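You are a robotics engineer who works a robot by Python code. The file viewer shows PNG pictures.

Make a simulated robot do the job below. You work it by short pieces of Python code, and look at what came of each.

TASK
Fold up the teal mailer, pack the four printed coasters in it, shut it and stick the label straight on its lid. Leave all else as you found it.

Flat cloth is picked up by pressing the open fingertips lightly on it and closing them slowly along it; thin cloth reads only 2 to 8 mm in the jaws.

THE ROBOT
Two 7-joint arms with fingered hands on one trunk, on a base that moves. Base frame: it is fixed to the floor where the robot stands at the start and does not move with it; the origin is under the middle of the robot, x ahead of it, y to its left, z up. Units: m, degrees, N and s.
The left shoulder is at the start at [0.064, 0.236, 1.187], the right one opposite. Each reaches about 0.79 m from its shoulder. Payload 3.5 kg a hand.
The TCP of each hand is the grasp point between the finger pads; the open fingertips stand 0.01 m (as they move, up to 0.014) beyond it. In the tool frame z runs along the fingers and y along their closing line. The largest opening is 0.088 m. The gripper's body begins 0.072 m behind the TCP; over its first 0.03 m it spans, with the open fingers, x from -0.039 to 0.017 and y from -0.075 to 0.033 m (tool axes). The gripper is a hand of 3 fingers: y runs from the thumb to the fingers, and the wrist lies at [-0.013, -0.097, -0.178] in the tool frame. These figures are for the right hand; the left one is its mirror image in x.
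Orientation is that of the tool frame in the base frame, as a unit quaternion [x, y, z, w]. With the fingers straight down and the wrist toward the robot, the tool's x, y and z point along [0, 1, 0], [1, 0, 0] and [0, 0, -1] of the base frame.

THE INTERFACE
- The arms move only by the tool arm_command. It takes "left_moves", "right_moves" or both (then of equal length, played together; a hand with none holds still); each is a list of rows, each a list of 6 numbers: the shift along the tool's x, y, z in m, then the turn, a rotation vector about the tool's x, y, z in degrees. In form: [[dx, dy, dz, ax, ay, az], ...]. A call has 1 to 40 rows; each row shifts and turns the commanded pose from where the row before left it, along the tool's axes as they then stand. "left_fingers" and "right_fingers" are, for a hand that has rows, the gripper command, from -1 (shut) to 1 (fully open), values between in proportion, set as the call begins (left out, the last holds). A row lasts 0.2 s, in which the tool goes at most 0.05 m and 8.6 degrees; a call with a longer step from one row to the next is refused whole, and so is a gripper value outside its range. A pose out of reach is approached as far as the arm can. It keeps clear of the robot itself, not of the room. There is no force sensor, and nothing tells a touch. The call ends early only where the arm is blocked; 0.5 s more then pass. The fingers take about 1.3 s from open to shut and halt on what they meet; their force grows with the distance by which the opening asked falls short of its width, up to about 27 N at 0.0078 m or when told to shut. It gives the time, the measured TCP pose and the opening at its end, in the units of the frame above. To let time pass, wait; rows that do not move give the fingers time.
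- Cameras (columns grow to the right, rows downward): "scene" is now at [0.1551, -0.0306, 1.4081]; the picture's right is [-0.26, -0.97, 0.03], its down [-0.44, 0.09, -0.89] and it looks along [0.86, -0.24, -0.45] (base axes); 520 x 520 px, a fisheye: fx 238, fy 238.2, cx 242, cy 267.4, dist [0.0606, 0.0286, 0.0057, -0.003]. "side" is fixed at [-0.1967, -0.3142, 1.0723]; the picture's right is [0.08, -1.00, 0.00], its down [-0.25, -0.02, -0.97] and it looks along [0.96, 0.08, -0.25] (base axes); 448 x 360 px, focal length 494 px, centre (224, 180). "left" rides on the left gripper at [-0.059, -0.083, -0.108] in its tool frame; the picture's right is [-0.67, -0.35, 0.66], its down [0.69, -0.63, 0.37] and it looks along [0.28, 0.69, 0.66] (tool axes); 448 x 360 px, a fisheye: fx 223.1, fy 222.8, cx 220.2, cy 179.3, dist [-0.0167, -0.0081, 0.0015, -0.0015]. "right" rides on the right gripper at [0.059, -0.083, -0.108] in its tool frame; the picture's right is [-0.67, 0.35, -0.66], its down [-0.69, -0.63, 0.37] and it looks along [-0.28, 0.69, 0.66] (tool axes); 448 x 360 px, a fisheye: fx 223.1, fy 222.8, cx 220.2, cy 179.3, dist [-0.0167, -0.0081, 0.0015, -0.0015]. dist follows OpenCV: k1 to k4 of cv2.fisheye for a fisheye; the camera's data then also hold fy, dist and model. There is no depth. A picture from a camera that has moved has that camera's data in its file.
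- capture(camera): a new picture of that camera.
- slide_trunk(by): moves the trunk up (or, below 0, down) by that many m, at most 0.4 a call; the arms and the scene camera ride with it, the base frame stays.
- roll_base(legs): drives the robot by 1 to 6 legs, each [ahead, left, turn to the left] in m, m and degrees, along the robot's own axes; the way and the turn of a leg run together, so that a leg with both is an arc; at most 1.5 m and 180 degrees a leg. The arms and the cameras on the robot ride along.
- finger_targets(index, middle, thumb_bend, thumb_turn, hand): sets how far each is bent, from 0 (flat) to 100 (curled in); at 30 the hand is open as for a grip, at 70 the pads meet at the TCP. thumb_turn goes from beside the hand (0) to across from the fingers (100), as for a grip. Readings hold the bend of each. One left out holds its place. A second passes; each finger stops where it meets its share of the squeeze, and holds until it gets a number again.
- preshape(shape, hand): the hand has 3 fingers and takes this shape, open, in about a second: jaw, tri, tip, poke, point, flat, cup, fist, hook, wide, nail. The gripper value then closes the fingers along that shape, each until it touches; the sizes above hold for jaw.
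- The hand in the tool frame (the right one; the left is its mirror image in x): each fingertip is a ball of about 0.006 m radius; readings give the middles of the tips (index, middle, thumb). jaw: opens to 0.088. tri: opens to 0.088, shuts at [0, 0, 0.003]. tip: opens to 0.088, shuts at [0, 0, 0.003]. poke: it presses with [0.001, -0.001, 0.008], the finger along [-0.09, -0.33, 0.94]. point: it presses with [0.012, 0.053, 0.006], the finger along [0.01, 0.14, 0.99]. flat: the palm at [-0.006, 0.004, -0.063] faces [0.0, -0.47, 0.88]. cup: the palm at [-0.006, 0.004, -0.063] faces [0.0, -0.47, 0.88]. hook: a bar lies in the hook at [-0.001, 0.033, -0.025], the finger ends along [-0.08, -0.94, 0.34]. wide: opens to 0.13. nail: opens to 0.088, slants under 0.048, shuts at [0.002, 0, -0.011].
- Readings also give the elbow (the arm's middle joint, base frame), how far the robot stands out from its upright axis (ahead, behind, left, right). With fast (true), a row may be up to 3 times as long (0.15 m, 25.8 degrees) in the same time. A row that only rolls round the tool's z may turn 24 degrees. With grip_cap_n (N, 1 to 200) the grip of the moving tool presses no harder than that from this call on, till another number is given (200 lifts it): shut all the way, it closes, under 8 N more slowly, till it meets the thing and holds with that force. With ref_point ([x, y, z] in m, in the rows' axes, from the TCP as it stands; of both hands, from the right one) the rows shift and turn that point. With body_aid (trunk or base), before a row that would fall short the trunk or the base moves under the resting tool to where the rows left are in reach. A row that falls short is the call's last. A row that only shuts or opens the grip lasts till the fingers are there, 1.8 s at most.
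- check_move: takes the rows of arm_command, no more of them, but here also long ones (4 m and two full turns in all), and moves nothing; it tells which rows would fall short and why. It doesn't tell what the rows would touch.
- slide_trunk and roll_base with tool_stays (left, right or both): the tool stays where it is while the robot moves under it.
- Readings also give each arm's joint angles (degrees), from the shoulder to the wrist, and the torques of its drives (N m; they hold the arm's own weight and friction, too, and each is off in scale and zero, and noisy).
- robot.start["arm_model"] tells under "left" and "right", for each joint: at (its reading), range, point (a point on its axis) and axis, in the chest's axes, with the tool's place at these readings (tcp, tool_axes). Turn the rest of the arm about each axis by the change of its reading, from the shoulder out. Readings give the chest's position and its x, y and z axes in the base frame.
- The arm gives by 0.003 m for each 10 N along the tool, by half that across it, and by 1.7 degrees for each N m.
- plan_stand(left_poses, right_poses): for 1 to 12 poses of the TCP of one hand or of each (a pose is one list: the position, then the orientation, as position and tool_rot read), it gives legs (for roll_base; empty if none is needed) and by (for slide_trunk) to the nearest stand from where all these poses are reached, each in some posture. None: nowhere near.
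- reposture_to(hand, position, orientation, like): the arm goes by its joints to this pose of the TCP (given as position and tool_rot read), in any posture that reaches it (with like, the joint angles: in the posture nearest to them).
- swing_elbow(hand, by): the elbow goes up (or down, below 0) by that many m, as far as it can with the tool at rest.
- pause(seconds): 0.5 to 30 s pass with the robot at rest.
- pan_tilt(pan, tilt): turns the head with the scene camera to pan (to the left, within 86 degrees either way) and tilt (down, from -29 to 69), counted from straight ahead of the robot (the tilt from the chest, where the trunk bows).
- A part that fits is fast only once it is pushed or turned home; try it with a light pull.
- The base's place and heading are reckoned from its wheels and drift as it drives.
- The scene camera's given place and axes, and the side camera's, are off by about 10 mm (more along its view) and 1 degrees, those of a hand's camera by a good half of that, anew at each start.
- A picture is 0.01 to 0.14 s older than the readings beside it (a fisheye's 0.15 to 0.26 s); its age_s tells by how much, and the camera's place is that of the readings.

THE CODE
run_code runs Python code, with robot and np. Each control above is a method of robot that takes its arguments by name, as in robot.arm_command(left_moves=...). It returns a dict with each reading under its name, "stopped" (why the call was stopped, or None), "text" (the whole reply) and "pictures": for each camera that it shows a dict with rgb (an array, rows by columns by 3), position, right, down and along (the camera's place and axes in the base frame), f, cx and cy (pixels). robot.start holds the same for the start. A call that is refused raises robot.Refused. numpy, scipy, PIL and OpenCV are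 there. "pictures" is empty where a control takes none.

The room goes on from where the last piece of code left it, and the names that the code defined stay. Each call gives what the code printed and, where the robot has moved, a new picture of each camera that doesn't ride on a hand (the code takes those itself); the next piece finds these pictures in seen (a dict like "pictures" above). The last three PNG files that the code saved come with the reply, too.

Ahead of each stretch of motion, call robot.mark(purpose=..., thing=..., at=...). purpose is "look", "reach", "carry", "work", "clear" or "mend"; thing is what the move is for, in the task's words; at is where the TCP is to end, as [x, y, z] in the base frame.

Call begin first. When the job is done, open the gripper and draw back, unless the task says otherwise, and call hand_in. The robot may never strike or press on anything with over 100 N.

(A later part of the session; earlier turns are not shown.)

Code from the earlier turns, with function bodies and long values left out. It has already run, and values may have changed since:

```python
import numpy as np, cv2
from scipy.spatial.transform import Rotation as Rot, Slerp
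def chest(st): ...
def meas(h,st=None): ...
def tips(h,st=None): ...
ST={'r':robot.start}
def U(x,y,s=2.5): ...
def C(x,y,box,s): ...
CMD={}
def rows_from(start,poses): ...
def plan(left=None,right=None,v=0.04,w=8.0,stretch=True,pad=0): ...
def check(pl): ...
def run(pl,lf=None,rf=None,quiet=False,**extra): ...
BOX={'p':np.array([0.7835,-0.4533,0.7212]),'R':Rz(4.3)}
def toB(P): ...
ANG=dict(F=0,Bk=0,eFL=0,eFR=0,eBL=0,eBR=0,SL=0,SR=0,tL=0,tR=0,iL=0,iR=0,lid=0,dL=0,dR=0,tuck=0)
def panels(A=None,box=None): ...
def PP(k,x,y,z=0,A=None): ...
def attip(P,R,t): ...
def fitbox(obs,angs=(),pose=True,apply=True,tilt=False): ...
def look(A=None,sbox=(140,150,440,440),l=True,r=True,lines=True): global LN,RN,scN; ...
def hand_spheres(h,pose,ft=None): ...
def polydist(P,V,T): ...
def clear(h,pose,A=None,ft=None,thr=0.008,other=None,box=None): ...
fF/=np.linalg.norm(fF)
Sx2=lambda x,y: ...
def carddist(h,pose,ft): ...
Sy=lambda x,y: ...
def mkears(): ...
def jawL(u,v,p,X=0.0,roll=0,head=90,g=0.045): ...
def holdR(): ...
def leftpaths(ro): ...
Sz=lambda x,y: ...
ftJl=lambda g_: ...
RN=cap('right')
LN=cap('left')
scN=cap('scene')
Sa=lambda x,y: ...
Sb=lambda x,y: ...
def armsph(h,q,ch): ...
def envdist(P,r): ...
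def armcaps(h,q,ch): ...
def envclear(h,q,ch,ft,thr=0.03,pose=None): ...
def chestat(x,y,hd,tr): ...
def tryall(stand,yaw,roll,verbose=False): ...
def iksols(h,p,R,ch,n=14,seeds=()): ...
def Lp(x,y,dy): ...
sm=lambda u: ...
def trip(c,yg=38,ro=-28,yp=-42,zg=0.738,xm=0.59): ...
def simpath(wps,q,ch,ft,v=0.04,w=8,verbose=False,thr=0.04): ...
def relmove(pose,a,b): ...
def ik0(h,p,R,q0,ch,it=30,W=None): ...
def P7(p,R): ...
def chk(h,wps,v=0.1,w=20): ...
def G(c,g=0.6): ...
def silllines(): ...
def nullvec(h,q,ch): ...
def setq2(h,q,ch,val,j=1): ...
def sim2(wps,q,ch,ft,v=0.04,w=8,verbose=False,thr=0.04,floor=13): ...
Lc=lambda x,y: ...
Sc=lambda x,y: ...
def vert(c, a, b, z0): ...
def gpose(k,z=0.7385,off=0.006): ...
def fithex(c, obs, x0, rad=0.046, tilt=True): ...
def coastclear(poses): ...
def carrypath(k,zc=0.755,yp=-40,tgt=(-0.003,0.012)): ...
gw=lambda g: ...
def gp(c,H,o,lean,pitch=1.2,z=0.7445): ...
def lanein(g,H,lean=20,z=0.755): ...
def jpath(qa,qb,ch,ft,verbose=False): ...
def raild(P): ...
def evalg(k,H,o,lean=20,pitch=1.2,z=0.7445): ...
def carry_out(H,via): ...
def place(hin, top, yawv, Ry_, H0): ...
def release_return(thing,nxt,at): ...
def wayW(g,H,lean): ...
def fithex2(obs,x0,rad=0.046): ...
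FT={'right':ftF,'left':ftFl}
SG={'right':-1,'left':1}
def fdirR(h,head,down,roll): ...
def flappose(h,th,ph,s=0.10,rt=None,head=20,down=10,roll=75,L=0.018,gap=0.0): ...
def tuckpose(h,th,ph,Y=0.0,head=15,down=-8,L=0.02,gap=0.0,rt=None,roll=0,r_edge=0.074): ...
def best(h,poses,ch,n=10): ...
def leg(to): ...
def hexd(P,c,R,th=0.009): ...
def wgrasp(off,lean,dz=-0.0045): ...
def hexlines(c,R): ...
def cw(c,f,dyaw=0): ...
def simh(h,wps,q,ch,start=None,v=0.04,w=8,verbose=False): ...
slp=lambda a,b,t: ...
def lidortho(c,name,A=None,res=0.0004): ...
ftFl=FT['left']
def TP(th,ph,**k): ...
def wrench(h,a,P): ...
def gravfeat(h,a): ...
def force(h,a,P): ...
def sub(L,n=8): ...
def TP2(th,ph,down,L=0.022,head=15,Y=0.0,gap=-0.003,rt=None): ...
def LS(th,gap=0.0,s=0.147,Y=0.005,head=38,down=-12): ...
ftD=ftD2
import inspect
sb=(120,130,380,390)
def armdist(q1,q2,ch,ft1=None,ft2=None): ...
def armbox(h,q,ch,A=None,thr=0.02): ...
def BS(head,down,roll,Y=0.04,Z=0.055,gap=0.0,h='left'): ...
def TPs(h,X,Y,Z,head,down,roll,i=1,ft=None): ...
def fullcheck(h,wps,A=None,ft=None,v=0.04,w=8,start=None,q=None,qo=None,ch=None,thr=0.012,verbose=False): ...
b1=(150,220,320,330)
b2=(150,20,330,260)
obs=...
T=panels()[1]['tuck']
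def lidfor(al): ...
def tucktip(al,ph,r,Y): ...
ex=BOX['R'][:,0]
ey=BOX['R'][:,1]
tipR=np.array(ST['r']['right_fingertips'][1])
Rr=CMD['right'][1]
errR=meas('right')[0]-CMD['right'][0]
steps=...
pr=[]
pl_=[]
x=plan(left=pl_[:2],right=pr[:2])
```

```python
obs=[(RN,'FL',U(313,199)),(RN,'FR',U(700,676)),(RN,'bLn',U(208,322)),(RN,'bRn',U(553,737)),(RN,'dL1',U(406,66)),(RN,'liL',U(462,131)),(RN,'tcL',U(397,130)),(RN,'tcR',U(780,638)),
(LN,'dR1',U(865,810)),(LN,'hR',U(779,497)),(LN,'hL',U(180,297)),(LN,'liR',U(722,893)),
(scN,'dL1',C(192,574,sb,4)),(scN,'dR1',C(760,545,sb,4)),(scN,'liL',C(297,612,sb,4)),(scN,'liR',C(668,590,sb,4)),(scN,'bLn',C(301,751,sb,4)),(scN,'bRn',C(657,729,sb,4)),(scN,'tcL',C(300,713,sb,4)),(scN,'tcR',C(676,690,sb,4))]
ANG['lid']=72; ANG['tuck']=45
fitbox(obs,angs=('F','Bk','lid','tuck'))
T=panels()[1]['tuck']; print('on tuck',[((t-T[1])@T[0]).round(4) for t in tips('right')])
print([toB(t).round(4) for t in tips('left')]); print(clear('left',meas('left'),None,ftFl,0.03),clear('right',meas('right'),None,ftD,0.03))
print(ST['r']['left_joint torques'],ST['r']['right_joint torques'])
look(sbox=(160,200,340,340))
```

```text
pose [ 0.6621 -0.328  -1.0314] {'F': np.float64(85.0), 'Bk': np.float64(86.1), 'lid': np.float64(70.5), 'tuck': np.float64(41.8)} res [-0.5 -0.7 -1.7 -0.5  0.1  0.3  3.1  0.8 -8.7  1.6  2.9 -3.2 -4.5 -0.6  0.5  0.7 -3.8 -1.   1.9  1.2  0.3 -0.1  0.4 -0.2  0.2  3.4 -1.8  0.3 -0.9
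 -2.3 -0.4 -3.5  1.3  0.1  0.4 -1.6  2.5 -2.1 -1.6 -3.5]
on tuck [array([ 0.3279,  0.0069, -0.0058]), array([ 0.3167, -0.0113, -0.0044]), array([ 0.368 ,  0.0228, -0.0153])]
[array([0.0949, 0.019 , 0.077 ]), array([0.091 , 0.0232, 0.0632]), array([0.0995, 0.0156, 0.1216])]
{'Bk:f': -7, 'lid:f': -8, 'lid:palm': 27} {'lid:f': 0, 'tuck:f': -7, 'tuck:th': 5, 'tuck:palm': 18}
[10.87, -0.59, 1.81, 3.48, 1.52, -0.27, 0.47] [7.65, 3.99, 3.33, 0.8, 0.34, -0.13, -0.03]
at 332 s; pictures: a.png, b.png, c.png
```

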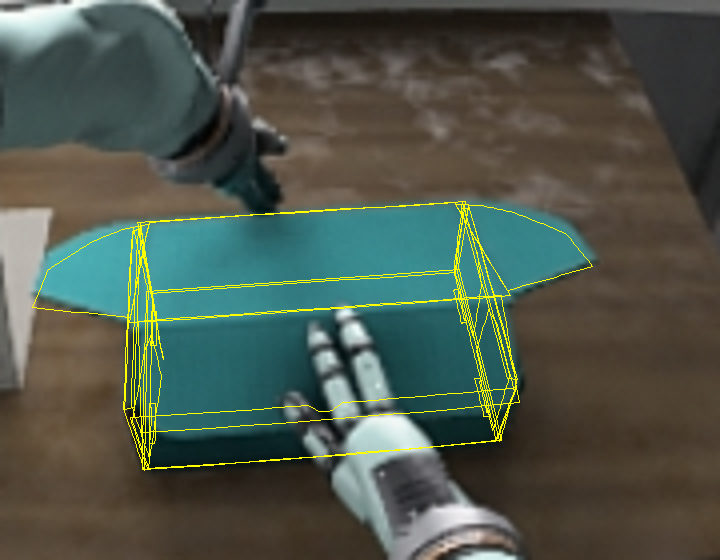

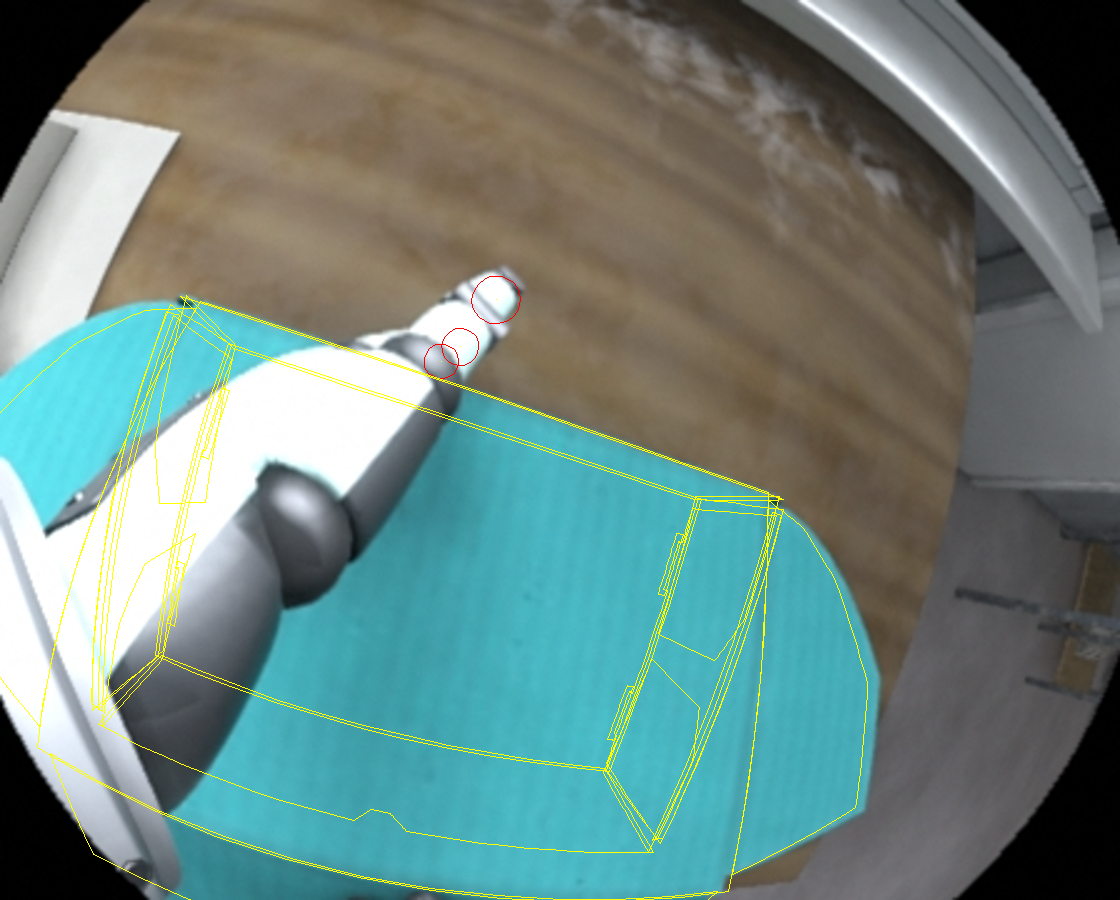

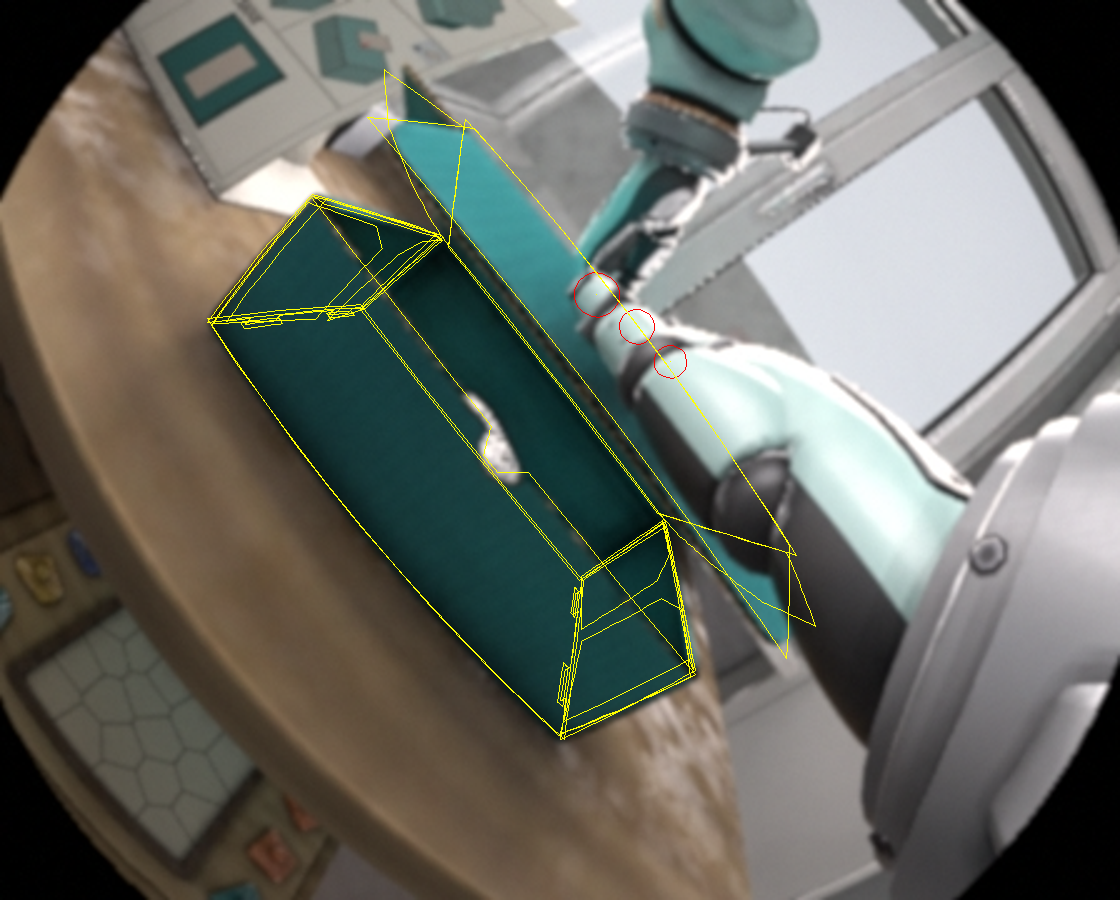

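```python
def FP(h,al,th,head,down,roll=88,s=0.110,L=0.026,gap=0.0,tuck=35):
    sg=SG[h]; k='dL' if h=='left' else 'dR'; A={'lid':lidfor(al),k:th,'tuck':tuck}; R=fdirR(h,head,down,roll); T=panels(A)[1][k]
    nout=-T[0][:,2]; er=T[0][:,1]*sg; es=T[0][:,0]; tip=FT[h][0]
    dch=R@np.array([0,np.cos(np.radians(48)),np.sin(np.radians(48))])     # chord of the two end links
    if dch@nout>0.0:
        E=PP(k,0.1528+s,sg*0.175,-0.0014,A); nf=np.cross(dch,es); nf/=np.linalg.norm(nf); nf*=np.sign(nf@(er+nout))
        pose=attip(E+dch*L,R,tip); d=nf
    else:
        pose=attip(PP(k,0.1528+s,sg*(0.175-L),-0.0014,A),R,tip); d=nout
    P,r,K=hand_spheres(h,pose,FT[h]); m=K=='f'; V,TT=panels(A)
    for u in np.arange(0.04,-0.03,-0.0005):
        if (polydist(P[m]+d*u,V[k],TT[k])-r[m]).min()<=0: break
    return (pose[0]+d*(u+gap),R)
FUN=[(46,0,8,36,0.0),(47,12,8,36,-0.003),(52,28,6,34,-0.004),(59,45,4,30,-0.004),(65,60,4,27,-0.003),(69,75,6,25,-0.003),(70,90,10,25,-0.003),(69,103,14,25,-0.003),(60,103,18,28,-0.003),(50,101,22,31,-0.003),(41,99,25,33,-0.002),(34,97,27,34,-0.002)]
for h in ('left','right'):
    ps=[FP(h,al,th,hd,dn,gap=g) for al,th,hd,dn,g in FUN]
    for (al,th,hd,dn,g),p in zip(FUN,ps):
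        A={'lid':lidfor(al),'dL':th,'dR':th,'tuck':35}
        print(h,al,th,toB(p[0]+p[1]@FT[h][0]).round(3),clear(h,p,A,FT[h],0.012),carddist(h,p,FT[h]))
    print(best(h,ps,chest(ST['r']),n=4)[:3])
```

```text
left 46 0 [0.041 0.169 0.151] {'dL:f': 0} 43
left 47 12 [0.031 0.167 0.141] {'dL:f': -3} 47
left 52 28 [0.022 0.164 0.134] {'dL:f': -4, 'dL:th': 9} 52
left 59 45 [0.015 0.153 0.134] {'dL:f': -4, 'dL:th': 3} 64
left 65 60 [0.012 0.136 0.159] {'dL:f': -3} 86
left 69 75 [0.013 0.126 0.162] {'dL:f': -3} 94
left 70 90 [0.013 0.117 0.163] {'dL:f': -3} 102
left 69 103 [0.011 0.108 0.161] {'dL:f': -3} 108
left 60 103 [-0.002  0.108  0.149] {'dL:f': -3, 'dL:th': 12} 110
left 50 101 [-0.014  0.11   0.133] {'dL:f': -3, 'dL:th': 7} 110
left 41 99 [-0.023  0.112  0.116] {'lid:th': 11, 'dL:f': -2, 'dL:th': 5} 108
left 34 97 [-0.027  0.113  0.103] {'lid:th': 8, 'tuck:th': 11, 'eFL:f': 5, 'SL:f': 7, 'tL:f': 2, 'iL:f': 2, 'dL:f': -2, 'dL:th': 5} 105
[(22, [34, 13, 0, 115, 59, -94, 122], [23, 19, -8, 118, 72, -82, 104], [0.31, 0.01, 0.81]), (20, [105, 69, -113, 117, 12, -32, -143], [94, 68, -111, 120, -17, -24, -137], [0.42, 0.14, 1.16]), (8, [39, -15, 22, 116, 52, -110, 102], [23, 2, 3, 118, 72, -99, 98], [0.29, -0.13, 0.82])]
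right 46 0 [ 0.041 -0.169  0.151] {'dR:f': 0} 376
right 47 12 [ 0.031 -0.167  0.141] {'dR:f': -3} 375
right 52 28 [ 0.022 -0.164  0.134] {'dR:f': -4, 'dR:th': 9} 372
right 59 45 [ 0.015 -0.153  0.134] {'dR:f': -4, 'dR:th': 3} 362
right 65 60 [ 0.012 -0.136  0.159] {'dR:f': -3} 348
right 69 75 [ 0.013 -0.126  0.162] {'dR:f': -3} 338
right 70 90 [ 0.013 -0.117  0.163] {'dR:f': -3} 329
right 69 103 [ 0.011 -0.108  0.161] {'dR:f': -3} 321
right 60 103 [-0.002 -0.108  0.149] {'dR:f': -3, 'dR:th': 12} 322
right 50 101 [-0.014 -0.11   0.133] {'dR:f': -3, 'dR:th': 7} 324
right 41 99 [-0.023 -0.112  0.116] {'lid:th': 11, 'dR:f': -2, 'dR:th': 5} 326
right 34 97 [-0.027 -0.113  0.103] {'lid:th': 8, 'tuck:th': 11, 'eFR:f': 5, 'SR:f': 6, 'tR:f': 1, 'iR:f': 2, 'dR:f': -2, 'dR:th': 5} 327
[(29, [41, 48, -20, 105, 78, -61, 117], [34, 53, -27, 109, 95, -51, 89], [0.27, -0.71, 0.91]), (18, [41, 2, 20, 105, 71, -109, 102], [28, 10, 10, 108, 90, -105, 91], [0.29, -0.51, 0.83]), (12, [100, 73, -109, 106, 8, -8, -160], [79, 74, -92, 110, -32, 5, -149], [0.32, -0.73, 1.15])]
at 332 s; pictures: none, as the robot has not moved
```

```python
def FP(h,al,th,head,down,roll=86,s=0.113,L=0.028,gap=0.0,tuck=35,sr=None):
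    sg=SG[h]; k='dL' if h=='left' else 'dR'; A={'lid':lidfor(al),k:th,'tuck':tuck}; R=fdirR(h,head,down,roll); V,TT=panels(A); T=TT[k]
    nout=-T[0][:,2]; er=T[0][:,1]*sg; es=T[0][:,0]; tip=FT[h][0]
    dch=R@np.array([0,np.cos(np.radians(48)),np.sin(np.radians(48))])
    if sr is None:
        E=PP(k,0.1528+s,sg*0.175,-0.0014,A); nf=np.cross(dch,es); nf/=np.linalg.norm(nf); nf*=np.sign(nf@(er+nout))
        pose=attip(E+dch*L,R,tip); d=nf if dch@nout>0 else nout
    else:
        pose=attip(PP(k,0.1528+sr[0],sg*(0.112+sr[1]),-0.0014,A),R,tip); d=nout
    P,r,K=hand_spheres(h,pose,FT[h]); m=K=='f'
    for u in np.arange(0.04,-0.03,-0.0005):
        if (polydist(P[m]+d*u,V[k],T)-r[m]).min()<=0: break
    return (pose[0]+d*(u+gap),R)
def onflap(h,pose,al,th):
    k='dL' if h=='left' else 'dR'; T=panels({'lid':lidfor(al),k:th})[1][k]
    return [(((pose[0]+pose[1]@t)-T[1])@T[0]*[1,SG[h],1]-[0.1528,0.112,0]).round(3) for t in FT[h][:2]]
sr=(0.108,0.034)
FUN=[(46,0,4,-10,0.0,None),(47,12,4,-10,-0.003,None),(52,28,3,-10,-0.004,None),(59,45,2,-10,-0.004,None),(65,60,2,-10,-0.003,None),(69,75,5,-9,-0.003,None),(70,90,10,-8,-0.003,None),(69,103,15,-6,-0.003,None),(60,103,19,-2,-0.003,sr),(50,101,22,4,-0.003,sr),(41,99,25,10,-0.002,sr),(35,97,27,15,-0.002,sr)]
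for h in ('left','right'):
    ps=[FP(h,al,th,hd,dn,gap=g,sr=x) for al,th,hd,dn,g,x in FUN]
    for (al,th,hd,dn,g,x),p in zip(FUN,ps):
        A={'lid':lidfor(al),'dL':th,'dR':th,'tuck':35}
        if h=='left': print(h,al,th,toB(p[0]+p[1]@FT[h][0]).round(3),onflap(h,p,al,th),clear(h,p,A,FT[h],0.012),carddist(h,p,FT[h]))
    print(best(h,ps,chest(ST['r']),n=5)[:4])
```

```text
left 46 0 [0.034 0.17  0.16 ] [array([ 0.098,  0.058, -0.026]), array([ 0.077,  0.061, -0.024])] {'dL:f': 0, 'dL:th': 4} 42
left 47 12 [0.025 0.166 0.151] [array([ 0.099,  0.051, -0.023]), array([ 0.078,  0.054, -0.022])] {'dL:f': -3, 'dL:th': 3} 48
left 52 28 [0.019 0.16  0.148] [array([ 0.1  ,  0.045, -0.019]), array([ 0.079,  0.047, -0.02 ])] {'dL:f': -4, 'dL:th': 2} 55
left 59 45 [0.015 0.15  0.151] [array([ 0.103,  0.04 , -0.014]), array([ 0.082,  0.04 , -0.018])] {'dL:f': -4, 'dL:th': 3} 66
left 65 60 [0.015 0.138 0.156] [array([ 0.106,  0.037, -0.009]), array([ 0.085,  0.034, -0.014])] {'dL:f': -3, 'dL:th': 4} 77
left 69 75 [0.015 0.126 0.16 ] [array([ 0.107,  0.036, -0.005]), array([ 0.087,  0.031, -0.009])] {'dL:f': -3, 'dL:th': 5} 87
left 70 90 [0.011 0.117 0.16 ] [array([ 0.108,  0.039, -0.005]), array([ 0.087,  0.033, -0.006])] {'dL:f': -3, 'dL:th': 11} 96
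left 69 103 [0.005 0.108 0.155] [array([ 0.107,  0.045, -0.007]), array([ 0.086,  0.04 , -0.006])] {'dL:f': -3} 105
left 60 103 [0.001 0.109 0.149] [array([ 0.108,  0.034, -0.006]), array([ 0.087,  0.034, -0.005])] {'dL:f': -3} 103
left 50 101 [-0.011  0.11   0.133] [array([ 0.108,  0.034, -0.005]), array([ 0.088,  0.039, -0.006])] {'dL:f': -3} 104
left 41 99 [-0.019  0.112  0.117] [array([ 0.108,  0.034, -0.006]), array([ 0.089,  0.044, -0.008])] {'dL:f': -2} 103
left 35 97 [-0.023  0.113  0.106] [array([ 0.108,  0.034, -0.006]), array([ 0.092,  0.047, -0.009])] {'SL:f': 10, 'tL:f': 6, 'iL:f': 6, 'dL:f': -2, 'dL:th': 12} 101
[(30, [17, 17, -14, 103, 39, -6, 64], [20, 37, -23, 114, 64, -33, 83], [0.23, 0.05, 0.79]), (29, [18, 20, -17, 103, 3, -5, 101], [30, 52, -41, 115, 36, -18, 115], [0.23, 0.06, 0.79]), (27, [16, 14, -12, 103, 57, -9, 45], [16, 25, -14, 114, 70, -46, 73], [0.22, 0.03, 0.79]), (8, [16, -13, 12, 103, 80, -40, 15], [14, 8, -1, 114, 74, -64, 65], [0.2, -0.09, 0.79])]
[(40, [22, 20, -7, 94, 111, -23, 6], [26, 48, -26, 104, 108, -33, 47], [0.19, -0.6, 0.8]), (40, [22, 21, -7, 94, 112, -22, 6], [27, 49, -27, 104, 109, -31, 46], [0.19, -0.6, 0.8]), (39, [33, 48, -40, 95, 65, 20, 57], [62, 70, -82, 105, 54, 18, 99], [0.23, -0.71, 0.89]), (28, [25, 34, -22, 95, -17, 9, 131], [47, 67, -62, 105, 6, 11, 144], [0.2, -0.66, 0.84])]
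at 332 s; pictures: none, as the robot has not moved
```

```python
ANG['tuck']=42
p0=FP('left',46,0,4,-10,s=0.107,L=0.03)
t0=toB(CMD['left'][0]+CMD['left'][1]@ftFl[1]); print(t0, toB(p0[0]+p0[1]@ftFl[1]))
wl=[(CMD['left'][0]+BOX['R']@np.array([0.018,0.002,0.012]),CMD['left'][1]),TPs('left',0.098,0.06,0.115,8,48,85),TPs('left',0.075,0.125,0.145,7,22,86),TPs('left',0.05,0.165,0.148,5,0,86),p0]
Q=fullcheck('left',wl,verbose=True,v=0.045,w=8.4)
```

```text
[0.0785 0.021  0.055 ] [0.0531 0.1718 0.1392]
0 [0.097 0.031 0.077] [ 99  37 -94  68 115 -41 128]
1 [0.098 0.048 0.099] [ 105   42 -103   80   95  -29  147]
2 [0.096 0.066 0.117] [ 104   48 -102   90   64  -29  173]
3 [0.09  0.085 0.126] [ 95  53 -93  99  43 -36 186]
4 [0.083 0.105 0.135] [ 86  57 -86 106  26 -41 193]
5 [0.075 0.125 0.145] [ 77  60 -80 111  11 -45 198]
6 [0.067 0.14  0.146] [ 68  60 -76 113  -4 -48 202]
7 [0.058 0.154 0.147] [ 60  60 -73 113 -20 -50 208]
8 [0.051 0.166 0.146] [ 53  58 -71 110 -37 -52 214]
9 [0.053 0.172 0.139] [ 49  54 -70 103 -53 -54 223]
left rows 10 margin -51 jump 30 qend [ 49  54 -70 103 -53 -54 223] arms (116, 'palm', 'f', 0) {'Bk:f': (6, 0), 'lid:f': (6, 0), 'dL:palm': (-5, 9), 'dL:f': (-1, 9)}
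at 332 s; pictures: none, as the robot has not moved
```

```python
ch=chest(ST['r']); qL=np.array(ST['r']['left_joint angles']); qR=np.array(ST['r']['right_joint angles'])
ex=BOX['R'][:,0]; ey=BOX['R'][:,1]
sr=(0.103,0.034)
def funnel(h):
    F=[(58,0,4,-10,0.002,None),(52,3,4,-10,-0.001,None),(47,10,4,-10,-0.003,None),(52,28,3,-10,-0.004,None),(59,45,2,-10,-0.004,None),(65,60,2,-10,-0.003,None),(69,75,5,-9,-0.003,None),(70,90,10,-8,-0.003,None),(69,103,15,-6,-0.003,(0.101,0.036)),(60,103,19,-2,-0.003,sr),(50,101,22,4,-0.003,sr),(43,99,25,9,-0.002,sr),(38,97,27,13,-0.002,sr)]
    return F,[FP(h,al,th,hd,dn,gap=g,sr=x,s=0.107,L=0.031) for al,th,hd,dn,g,x in F]
F,FL_=funnel('left'); F,FR_=funnel('right')
preL=(FL_[0][0]+ey*0.018,FL_[0][1]); preR=(FR_[0][0]-ey*0.018,FR_[0][1])
print(toB(preL[0]+preL[1]@ftFl[1]),carddist('left',preL,ftFl))
u0=(CMD['left'][0]+BOX['R']@np.array([0.018,0.002,0.012]),CMD['left'][1])
out=[]
for h1,r1,h2,r2,h3,r3 in [(8,85,7,86,5,86),(15,75,20,65,15,70),(20,70,30,55,20,65),(20,85,30,85,20,85),(10,70,10,50,8,60),(15,65,20,40,15,55),(25,75,40,60,28,65),(25,65,35,40,25,50)]:
    w=[u0,TPs('left',0.098,0.06,0.115,h1,48,r1),TPs('left',0.075,0.135,0.15,h2,24,r2),TPs('left',0.06,0.185,0.16,h3,2,r3),preL]
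    mg,jm,Q=simh('left',w,qL,ch,CMD['left'],0.045,8.4); mg2,jm2,Q2=simh('left',FL_,Q[-1],ch,preL,0.02,8)
    print((h1,r1,h2,r2,h3,r3),len(Q),mg,jm,Q[-1].round().astype(int),mg2,jm2,Q2[-1].round().astype(int))
```

```text
[0.0726 0.1914 0.1528] 17
(8, 85, 7, 86, 5, 86) 10 -53 30 [ 49  56 -66 102 -55 -49 225] -50 7 [ 57  65 -78 114 -48 -25 219]
(15, 75, 20, 65, 15, 70) 12 19 18 [ 22  27 -19 100 -36  -5 149] 12 9 [ 37  58 -52 114  -6 -13 160]
(20, 70, 30, 55, 20, 65) 14 35 22 [ 22  24 -16 100   8  -4 102] 31 9 [ 30  52 -41 113  33 -14 115]
(20, 85, 30, 85, 20, 85) 11 37 28 [ 21  24 -16 100  16  -4  94] 31 9 [ 29  50 -39 113  41 -16 107]
(10, 70, 10, 50, 8, 60) 13 -47 18 [ 42  53 -56 101 -59 -42 219] -43 7 [ 51  64 -70 114 -43 -20 209]
(15, 65, 20, 40, 15, 55) 16 17 17 [ 23  28 -19 100 -41  -6 154] 8 9 [ 38  58 -53 114 -10 -13 164]
(25, 75, 40, 60, 28, 65) 15 40 16 [ 31  43 -38 101 102  25  12] 25 9 [ 45  62 -62 114 139  16   6]
(25, 65, 35, 40, 25, 50) 18 36 22 [ 21  23 -15 100  22  -4  87] 31 9 [ 27  48 -36 113  47 -18 100]
at 332 s; pictures: none, as the robot has not moved
```

```python
preL=(FL_[0][0]+ey*0.016,FL_[0][1]); preR=(FR_[0][0]-ey*0.016,FR_[0][1])
wl=[u0,TPs('left',0.098,0.06,0.115,22,48,80),TPs('left',0.072,0.135,0.16,33,24,76),TPs('left',0.058,0.182,0.162,22,2,78),preL]
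Q=fullcheck('left',wl,A=lambda t:{'lid':lidfor(23+max(0,t-0.3)/0.7*37),'tuck':38},verbose=True,v=0.04,w=7.5)
print('right now',toB(CMD['right'][0]+CMD['right'][1]@ftD[1]), BOX['R'].T@CMD['right'][1]@fF)
wr=[(CMD['right'][0]+BOX['R']@np.array([-0.012,0,0.008]),CMD['right'][1]),TPs('right',-0.076,-0.05,0.165,14,6,8),TPs('right',-0.062,-0.11,0.195,14,8,25),TPs('right',-0.03,-0.175,0.19,12,3,55),TPs('right',0.025,-0.197,0.168,7,-5,76),preR]
Q=fullcheck('right',wr,A=lambda t:{'lid':lidfor(min(60,23+t*60)),'tuck':38},verbose=True,v=0.04,w=7.5)
mg2,jm2,Q2=simh('right',FR_,Q[-1],ch,preR,0.02,8); print(mg2,jm2,Q2[-1].round())
```

```text
0 [0.097 0.029 0.074] [ 98  36 -91  65 119 -45 121]
1 [0.098 0.043 0.091] [ 98  42 -92  74 113 -39 118]
2 [0.098 0.056 0.109] [ 97  47 -91  81 108 -35 115]
3 [0.095 0.073 0.122] [ 95  53 -90  87 103 -29 110]
4 [0.089 0.092 0.133] [ 91  59 -88  93  99 -23 102]
5 [0.082 0.111 0.144] [ 86  65 -84  97 102 -18  89]
6 [0.074 0.13  0.157] [ 76  69 -74 100 111 -18  69]
7 [0.07  0.144 0.161] [ 71  71 -72 103 107  -9  64]
8 [0.066 0.157 0.161] [ 76  73 -86 106 102  10  59]
9 [0.062 0.171 0.162] [ 73  74 -87 108 101  22  50]
10 [0.059 0.183 0.162] [ 68  72 -86 108  99  33  43]
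11 [0.065 0.185 0.159] [ 66  68 -85 107 102  42  33]
12 [0.069 0.187 0.156] [ 63  64 -83 105 101  51  26]
13 [0.073 0.189 0.153] [ 60  59 -81 102  99  60  21]
left rows 14 margin 36 jump 20 qend [ 60  59 -81 102  99  60  21] arms (118, 'palm', 'f', 0) {'Bk:f': (5, 0), 'lid:f': (5, 0), 'dL:th': (9, 13), 'card:f': (18, 13)}
right now [-0.0618 -0.0101  0.1277] [ 0.9865  0.1619 -0.0256]
0 [-0.075 -0.024  0.144] [ 52  45 -66 132  22 -97 106]
1 [-0.076 -0.044  0.161] [ 53  53 -62 137  28 -87 106]
2 [-0.072 -0.068  0.174] [ 52  61 -58 138  32 -77 107]
3 [-0.066 -0.093  0.187] [ 51  68 -54 138  34 -66 108]
4 [-0.06  -0.114  0.195] [ 49  73 -50 137  35 -56 108]
5 [-0.052 -0.13   0.195] [ 45  75 -47 135  31 -46 110]
6 [-0.045 -0.145  0.194] [ 40  76 -44 132  28 -37 113]
7 [-0.038 -0.159  0.192] [ 36  75 -40 129  25 -29 115]
8 [-0.031 -0.173  0.19 ] [ 31  74 -36 125  22 -22 117]
9 [-0.015 -0.181  0.185] [ 28  68 -33 120  19 -16 117]
10 [ 0.002 -0.188  0.178] [ 27  62 -30 114  16 -10 116]
11 [ 0.018 -0.195  0.171] [ 26  56 -28 108  14  -4 116]
12 [ 0.043 -0.194  0.162] [ 28  48 -27 100  12   3 113]
13 [ 0.073 -0.189  0.153] [ 31  40 -26  90   9  11 111]
right rows 14 margin 6 jump 11 qend [ 31  40 -26  90   9  11 111] arms (109, 'ring', 'f', 0) {'lid:f': (11, 0), 'tuck:f': (7, 0), 'dR:f': (9, 12), 'dR:th': (9, 13)}
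41 11 [ 49.  66. -63. 103.  18.  13. 131.]
at 332 s; pictures: none, as the robot has not moved
```

```python
wl=[u0,TPs('left',0.098,0.06,0.115,24,48,79),TPs('left',0.070,0.135,0.16,35,24,74),TPs('left',0.055,0.184,0.162,24,2,76),preL]
wr=[(CMD['right'][0]+BOX['R']@np.array([-0.012,0,0.008]),CMD['right'][1],0.004),TPs('right',-0.076,-0.05,0.165,14,6,8)+(0.012,),TPs('right',-0.062,-0.11,0.195,14,8,25),TPs('right',-0.03,-0.178,0.19,12,3,55),TPs('right',0.02,-0.199,0.168,7,-5,76),preR]
pl=plan(left=wl,right=wr,v=0.04,w=7.8,stretch=False)
for i,(a,b) in enumerate(zip(pl['left'],pl['right'])): print(i,toB(a[0]+a[1]@ftFl[1]).round(3),toB(b[0]+b[1]@ftD[1]).round(3))
print(simh('left',wl,qL,ch,CMD['left'],0.04,7.8)[:2]); check(pl)
```

```text
0 [0.097 0.029 0.074] [-0.065 -0.01   0.13 ]
1 [0.098 0.042 0.09 ] [-0.068 -0.01   0.132]
2 [0.098 0.054 0.107] [-0.072 -0.01   0.134]
3 [0.095 0.071 0.121] [-0.074 -0.013  0.138]
4 [0.089 0.09  0.132] [-0.074 -0.022  0.145]
5 [0.081 0.11  0.144] [-0.075 -0.031  0.152]
6 [0.073 0.13  0.157] [-0.075 -0.039  0.159]
7 [0.068 0.145 0.161] [-0.075 -0.048  0.166]
8 [0.064 0.16  0.161] [-0.071 -0.07   0.178]
9 [0.059 0.174 0.162] [-0.064 -0.097  0.191]
10 [0.057 0.185 0.161] [-0.057 -0.12   0.197]
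11 [0.063 0.187 0.159] [-0.049 -0.137  0.197]
12 [0.068 0.188 0.156] [-0.041 -0.155  0.195]
13 [0.073 0.189 0.153] [-0.033 -0.171  0.193]
14 [0.073 0.189 0.153] [-0.021 -0.183  0.188]
15 [0.073 0.189 0.153] [-0.005 -0.191  0.181]
16 [0.073 0.189 0.153] [ 0.012 -0.198  0.173]
17 [0.073 0.189 0.153] [ 0.037 -0.198  0.164]
18 [0.073 0.189 0.153] [ 0.073 -0.192  0.153]
(37, 18)
every row is in reach
left fingertips at the last pose, as now bent (base frame): [[0.727, -0.139, 0.893], [0.738, -0.137, 0.884], [0.685, -0.136, 0.91]]
right fingertips at the last pose, as now bent (base frame): [[0.719, -0.522, 0.894], [0.729, -0.524, 0.877], [0.676, -0.521, 0.911]]
at 332 s; pictures: scene, side
```

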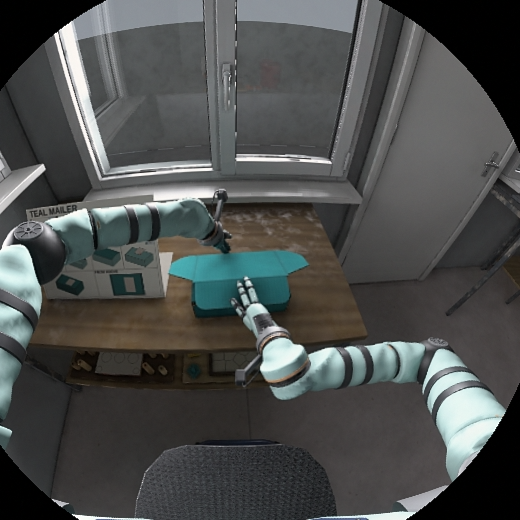

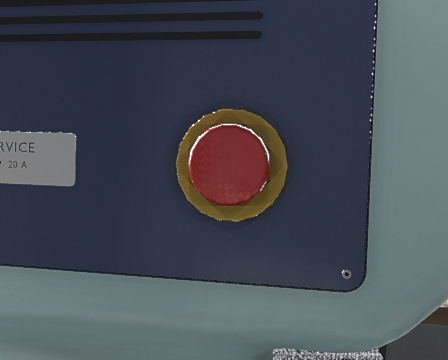

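```python
robot.mark(purpose='reach',thing='teal mailer (dust flaps)',at=preR[0].round(3).tolist())
run(pl)
ANG['lid']=lidfor(60); ANG['tuck']=35
look(sbox=sb)
```

```text
left t=336.9 p [ 0.6638 -0.1883  0.8673] err mm [ 0.9  1.6 -0.5] rot [-0.2  0.  -0.1] gap 0.0 bend [0.0, 1.0, 32.0, 0.0] q [42, 54, -56, 102, 100, 42, 17]
right t=336.9 p [ 0.6584 -0.4661  0.8704] err mm [ 0.5 -0.2  2.6] rot [0.1 0.1 0.3] gap 0.0004 bend [0.0, 1.0, 70.0, 0.0] q [31, 41, -27, 91, 13, 11, 108]
at 337 s; pictures: scene, side, a.png, b.png, c.png
```

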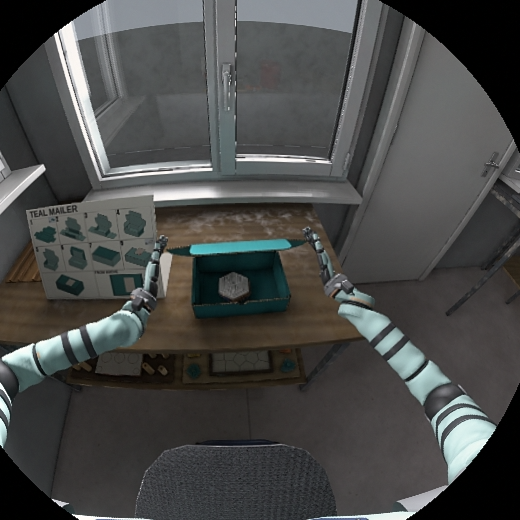

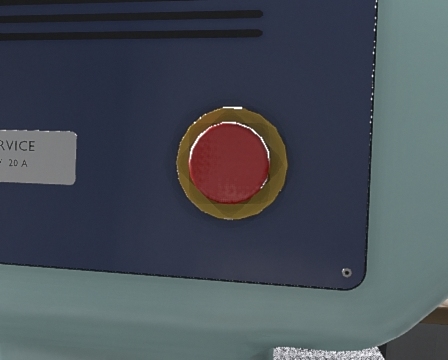

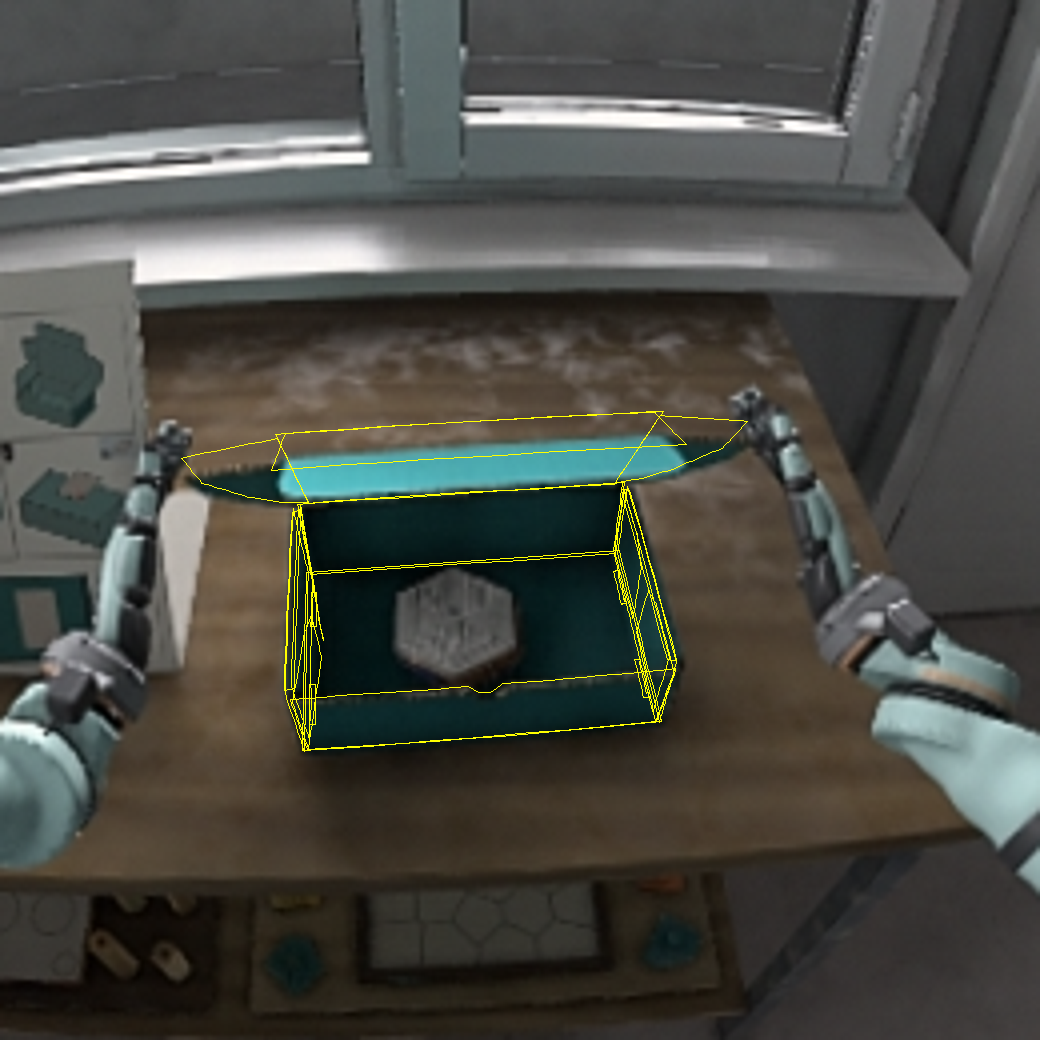

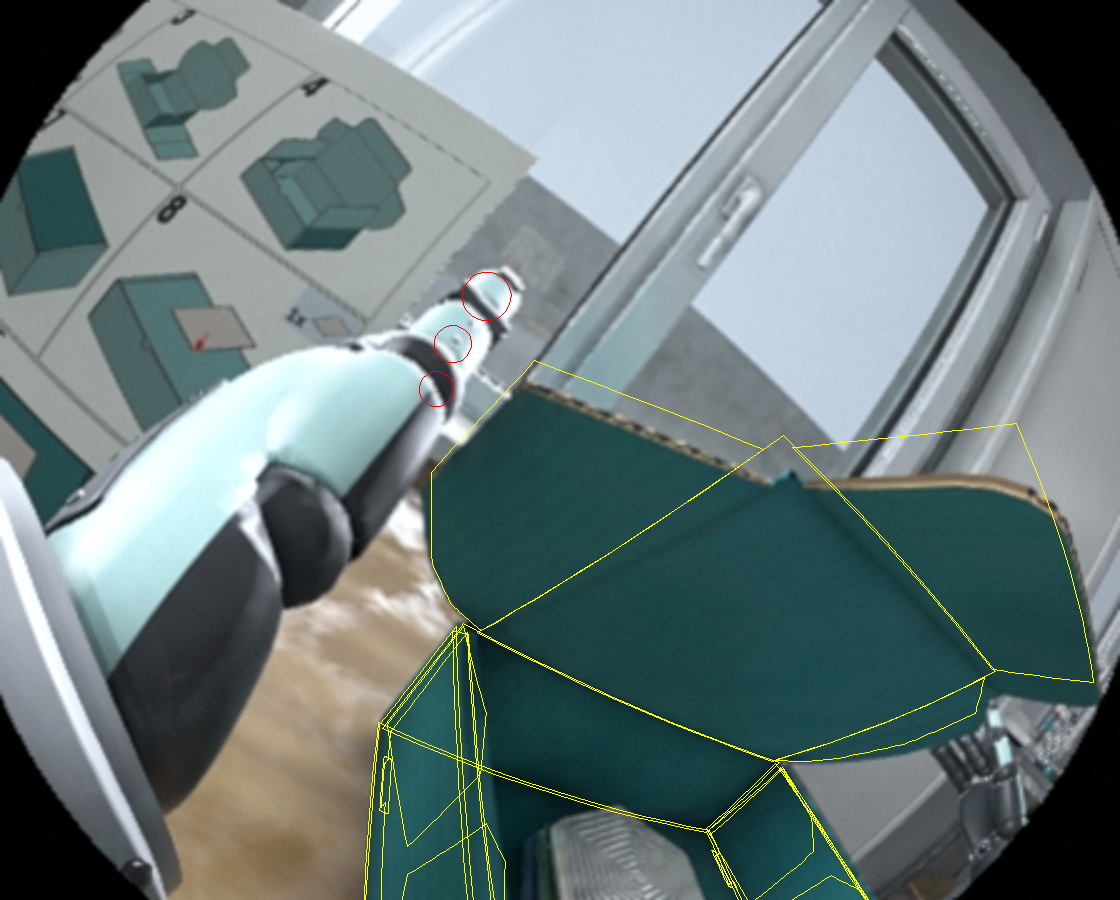

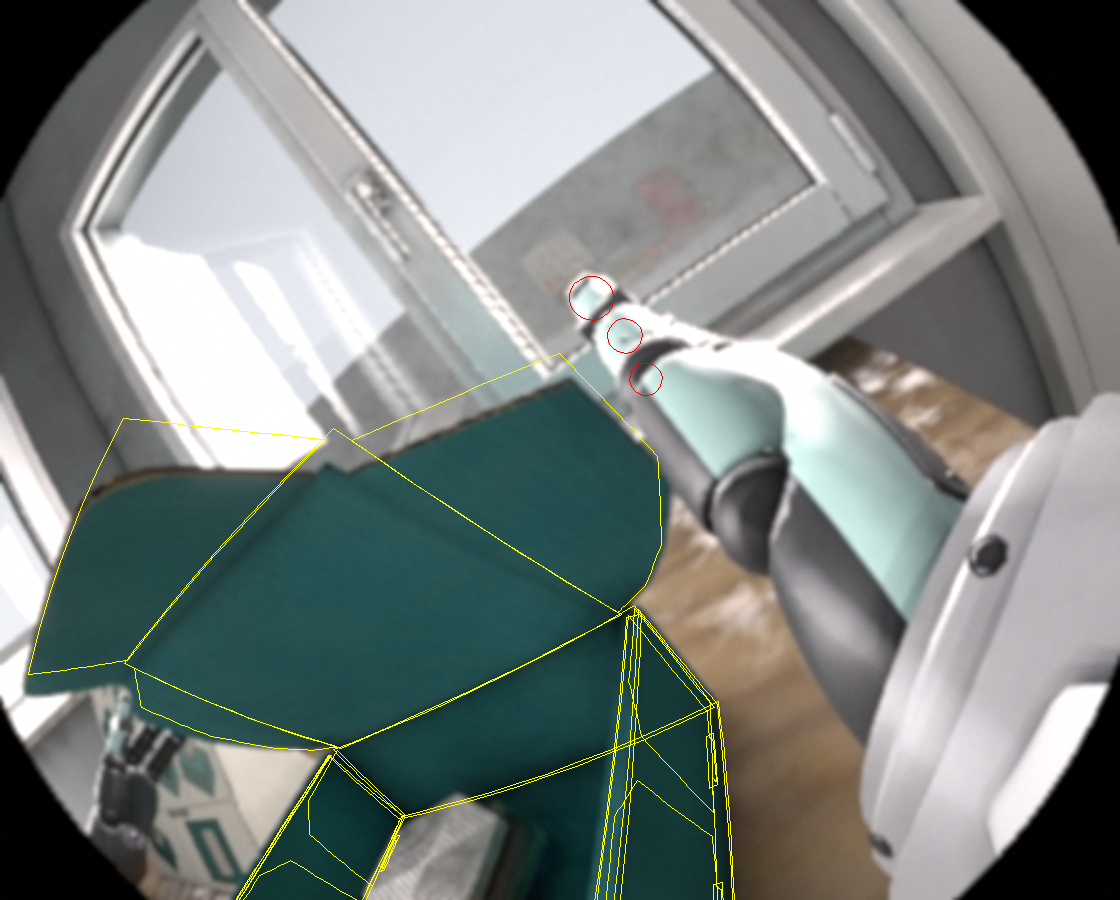

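```python
obs=[(LN,'dL1',U(525,383)),(LN,'liL',U(790,472)),(LN,'hL',U(462,622)),(LN,'hR',U(783,764)),(LN,'FL',U(380,722)) ][:4]+[(RN,'dR1',U(573,375)),(RN,'liR',U(326,465)),(RN,'hR',U(636,606)),(RN,'hL',U(330,750)),
(scN,'bLn',C(303,752,sb,4)),(scN,'bRn',C(661,728,sb,4)),(scN,'FL',C(289,702,sb,4)),(scN,'FR',C(680,675,sb,4)),(scN,'hL',C(295,503,sb,4)),(scN,'hR',C(630,482,sb,4)),(scN,'liL',C(283,455,sb,4)),(scN,'liR',C(664,435,sb,4)),(scN,'tcL',C(284,493,sb,4)),(scN,'tcR',C(680,470,sb,4))]
fitbox(obs,angs=('F','Bk','lid','tuck'))
print('alpha',lidfor(ANG['lid']))
V,T=panels(); print(((V['dL']-T['dL'][1])@T['dL'][0]-[0.1528,0.112,0]).round(4))
poly=((V['dL']-T['dL'][1])@T['dL'][0]-[0.1528,0.112,0])[:,:2]
E=np.concatenate([np.linspace(poly[i],poly[(i+1)%len(poly)],60) for i in range(len(poly))])
for th in (10,20,30,45,60,70,80,85):
    Y=0.112+E[:,1]*np.cos(np.radians(th)); d=E[:,1]*np.sin(np.radians(th))+0.0015; m=(Y>0.114)&(Y<0.125)&(E[:,0]>0.004)
    print(th,np.degrees(np.arctan2(d[m],E[m,0]-0.002)).max().round())
look(sbox=sb)
```

```text
pose [ 0.6599 -0.3281 -1.4696] {'F': np.float64(83.9), 'Bk': np.float64(83.9), 'lid': np.float64(40.8), 'tuck': np.float64(32.0)} res [-0.2  0.8  0.4  0.4  1.1  0.4 -1.2 -0.2 -1.8  0.1 -0.4 -0.6  0.2 -0.2  2.1 -0.7  0.6  0.5 -0.6 -0.1  0.1  0.2 -0.8 -0.   1.  -0.1 -1.   0.3 -0.5
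 -0.2 -0.5 -0.5 -0.2 -0.  -0.7  0. ]
alpha 55.32127045118948
[[ 0.0032  0.0005 -0.    ]
 [ 0.0102  0.02    0.    ]
 [ 0.0302  0.04    0.    ]
 [ 0.0722  0.063  -0.    ]
 [ 0.1272  0.063   0.    ]
 [ 0.1492  0.0005 -0.    ]]
10 44.0
20 50.0
30 55.0
45 62.0
60 66.0
70 68.0
80 69.0
85 65.0
at 337 s; pictures: a.png, b.png, c.png
```

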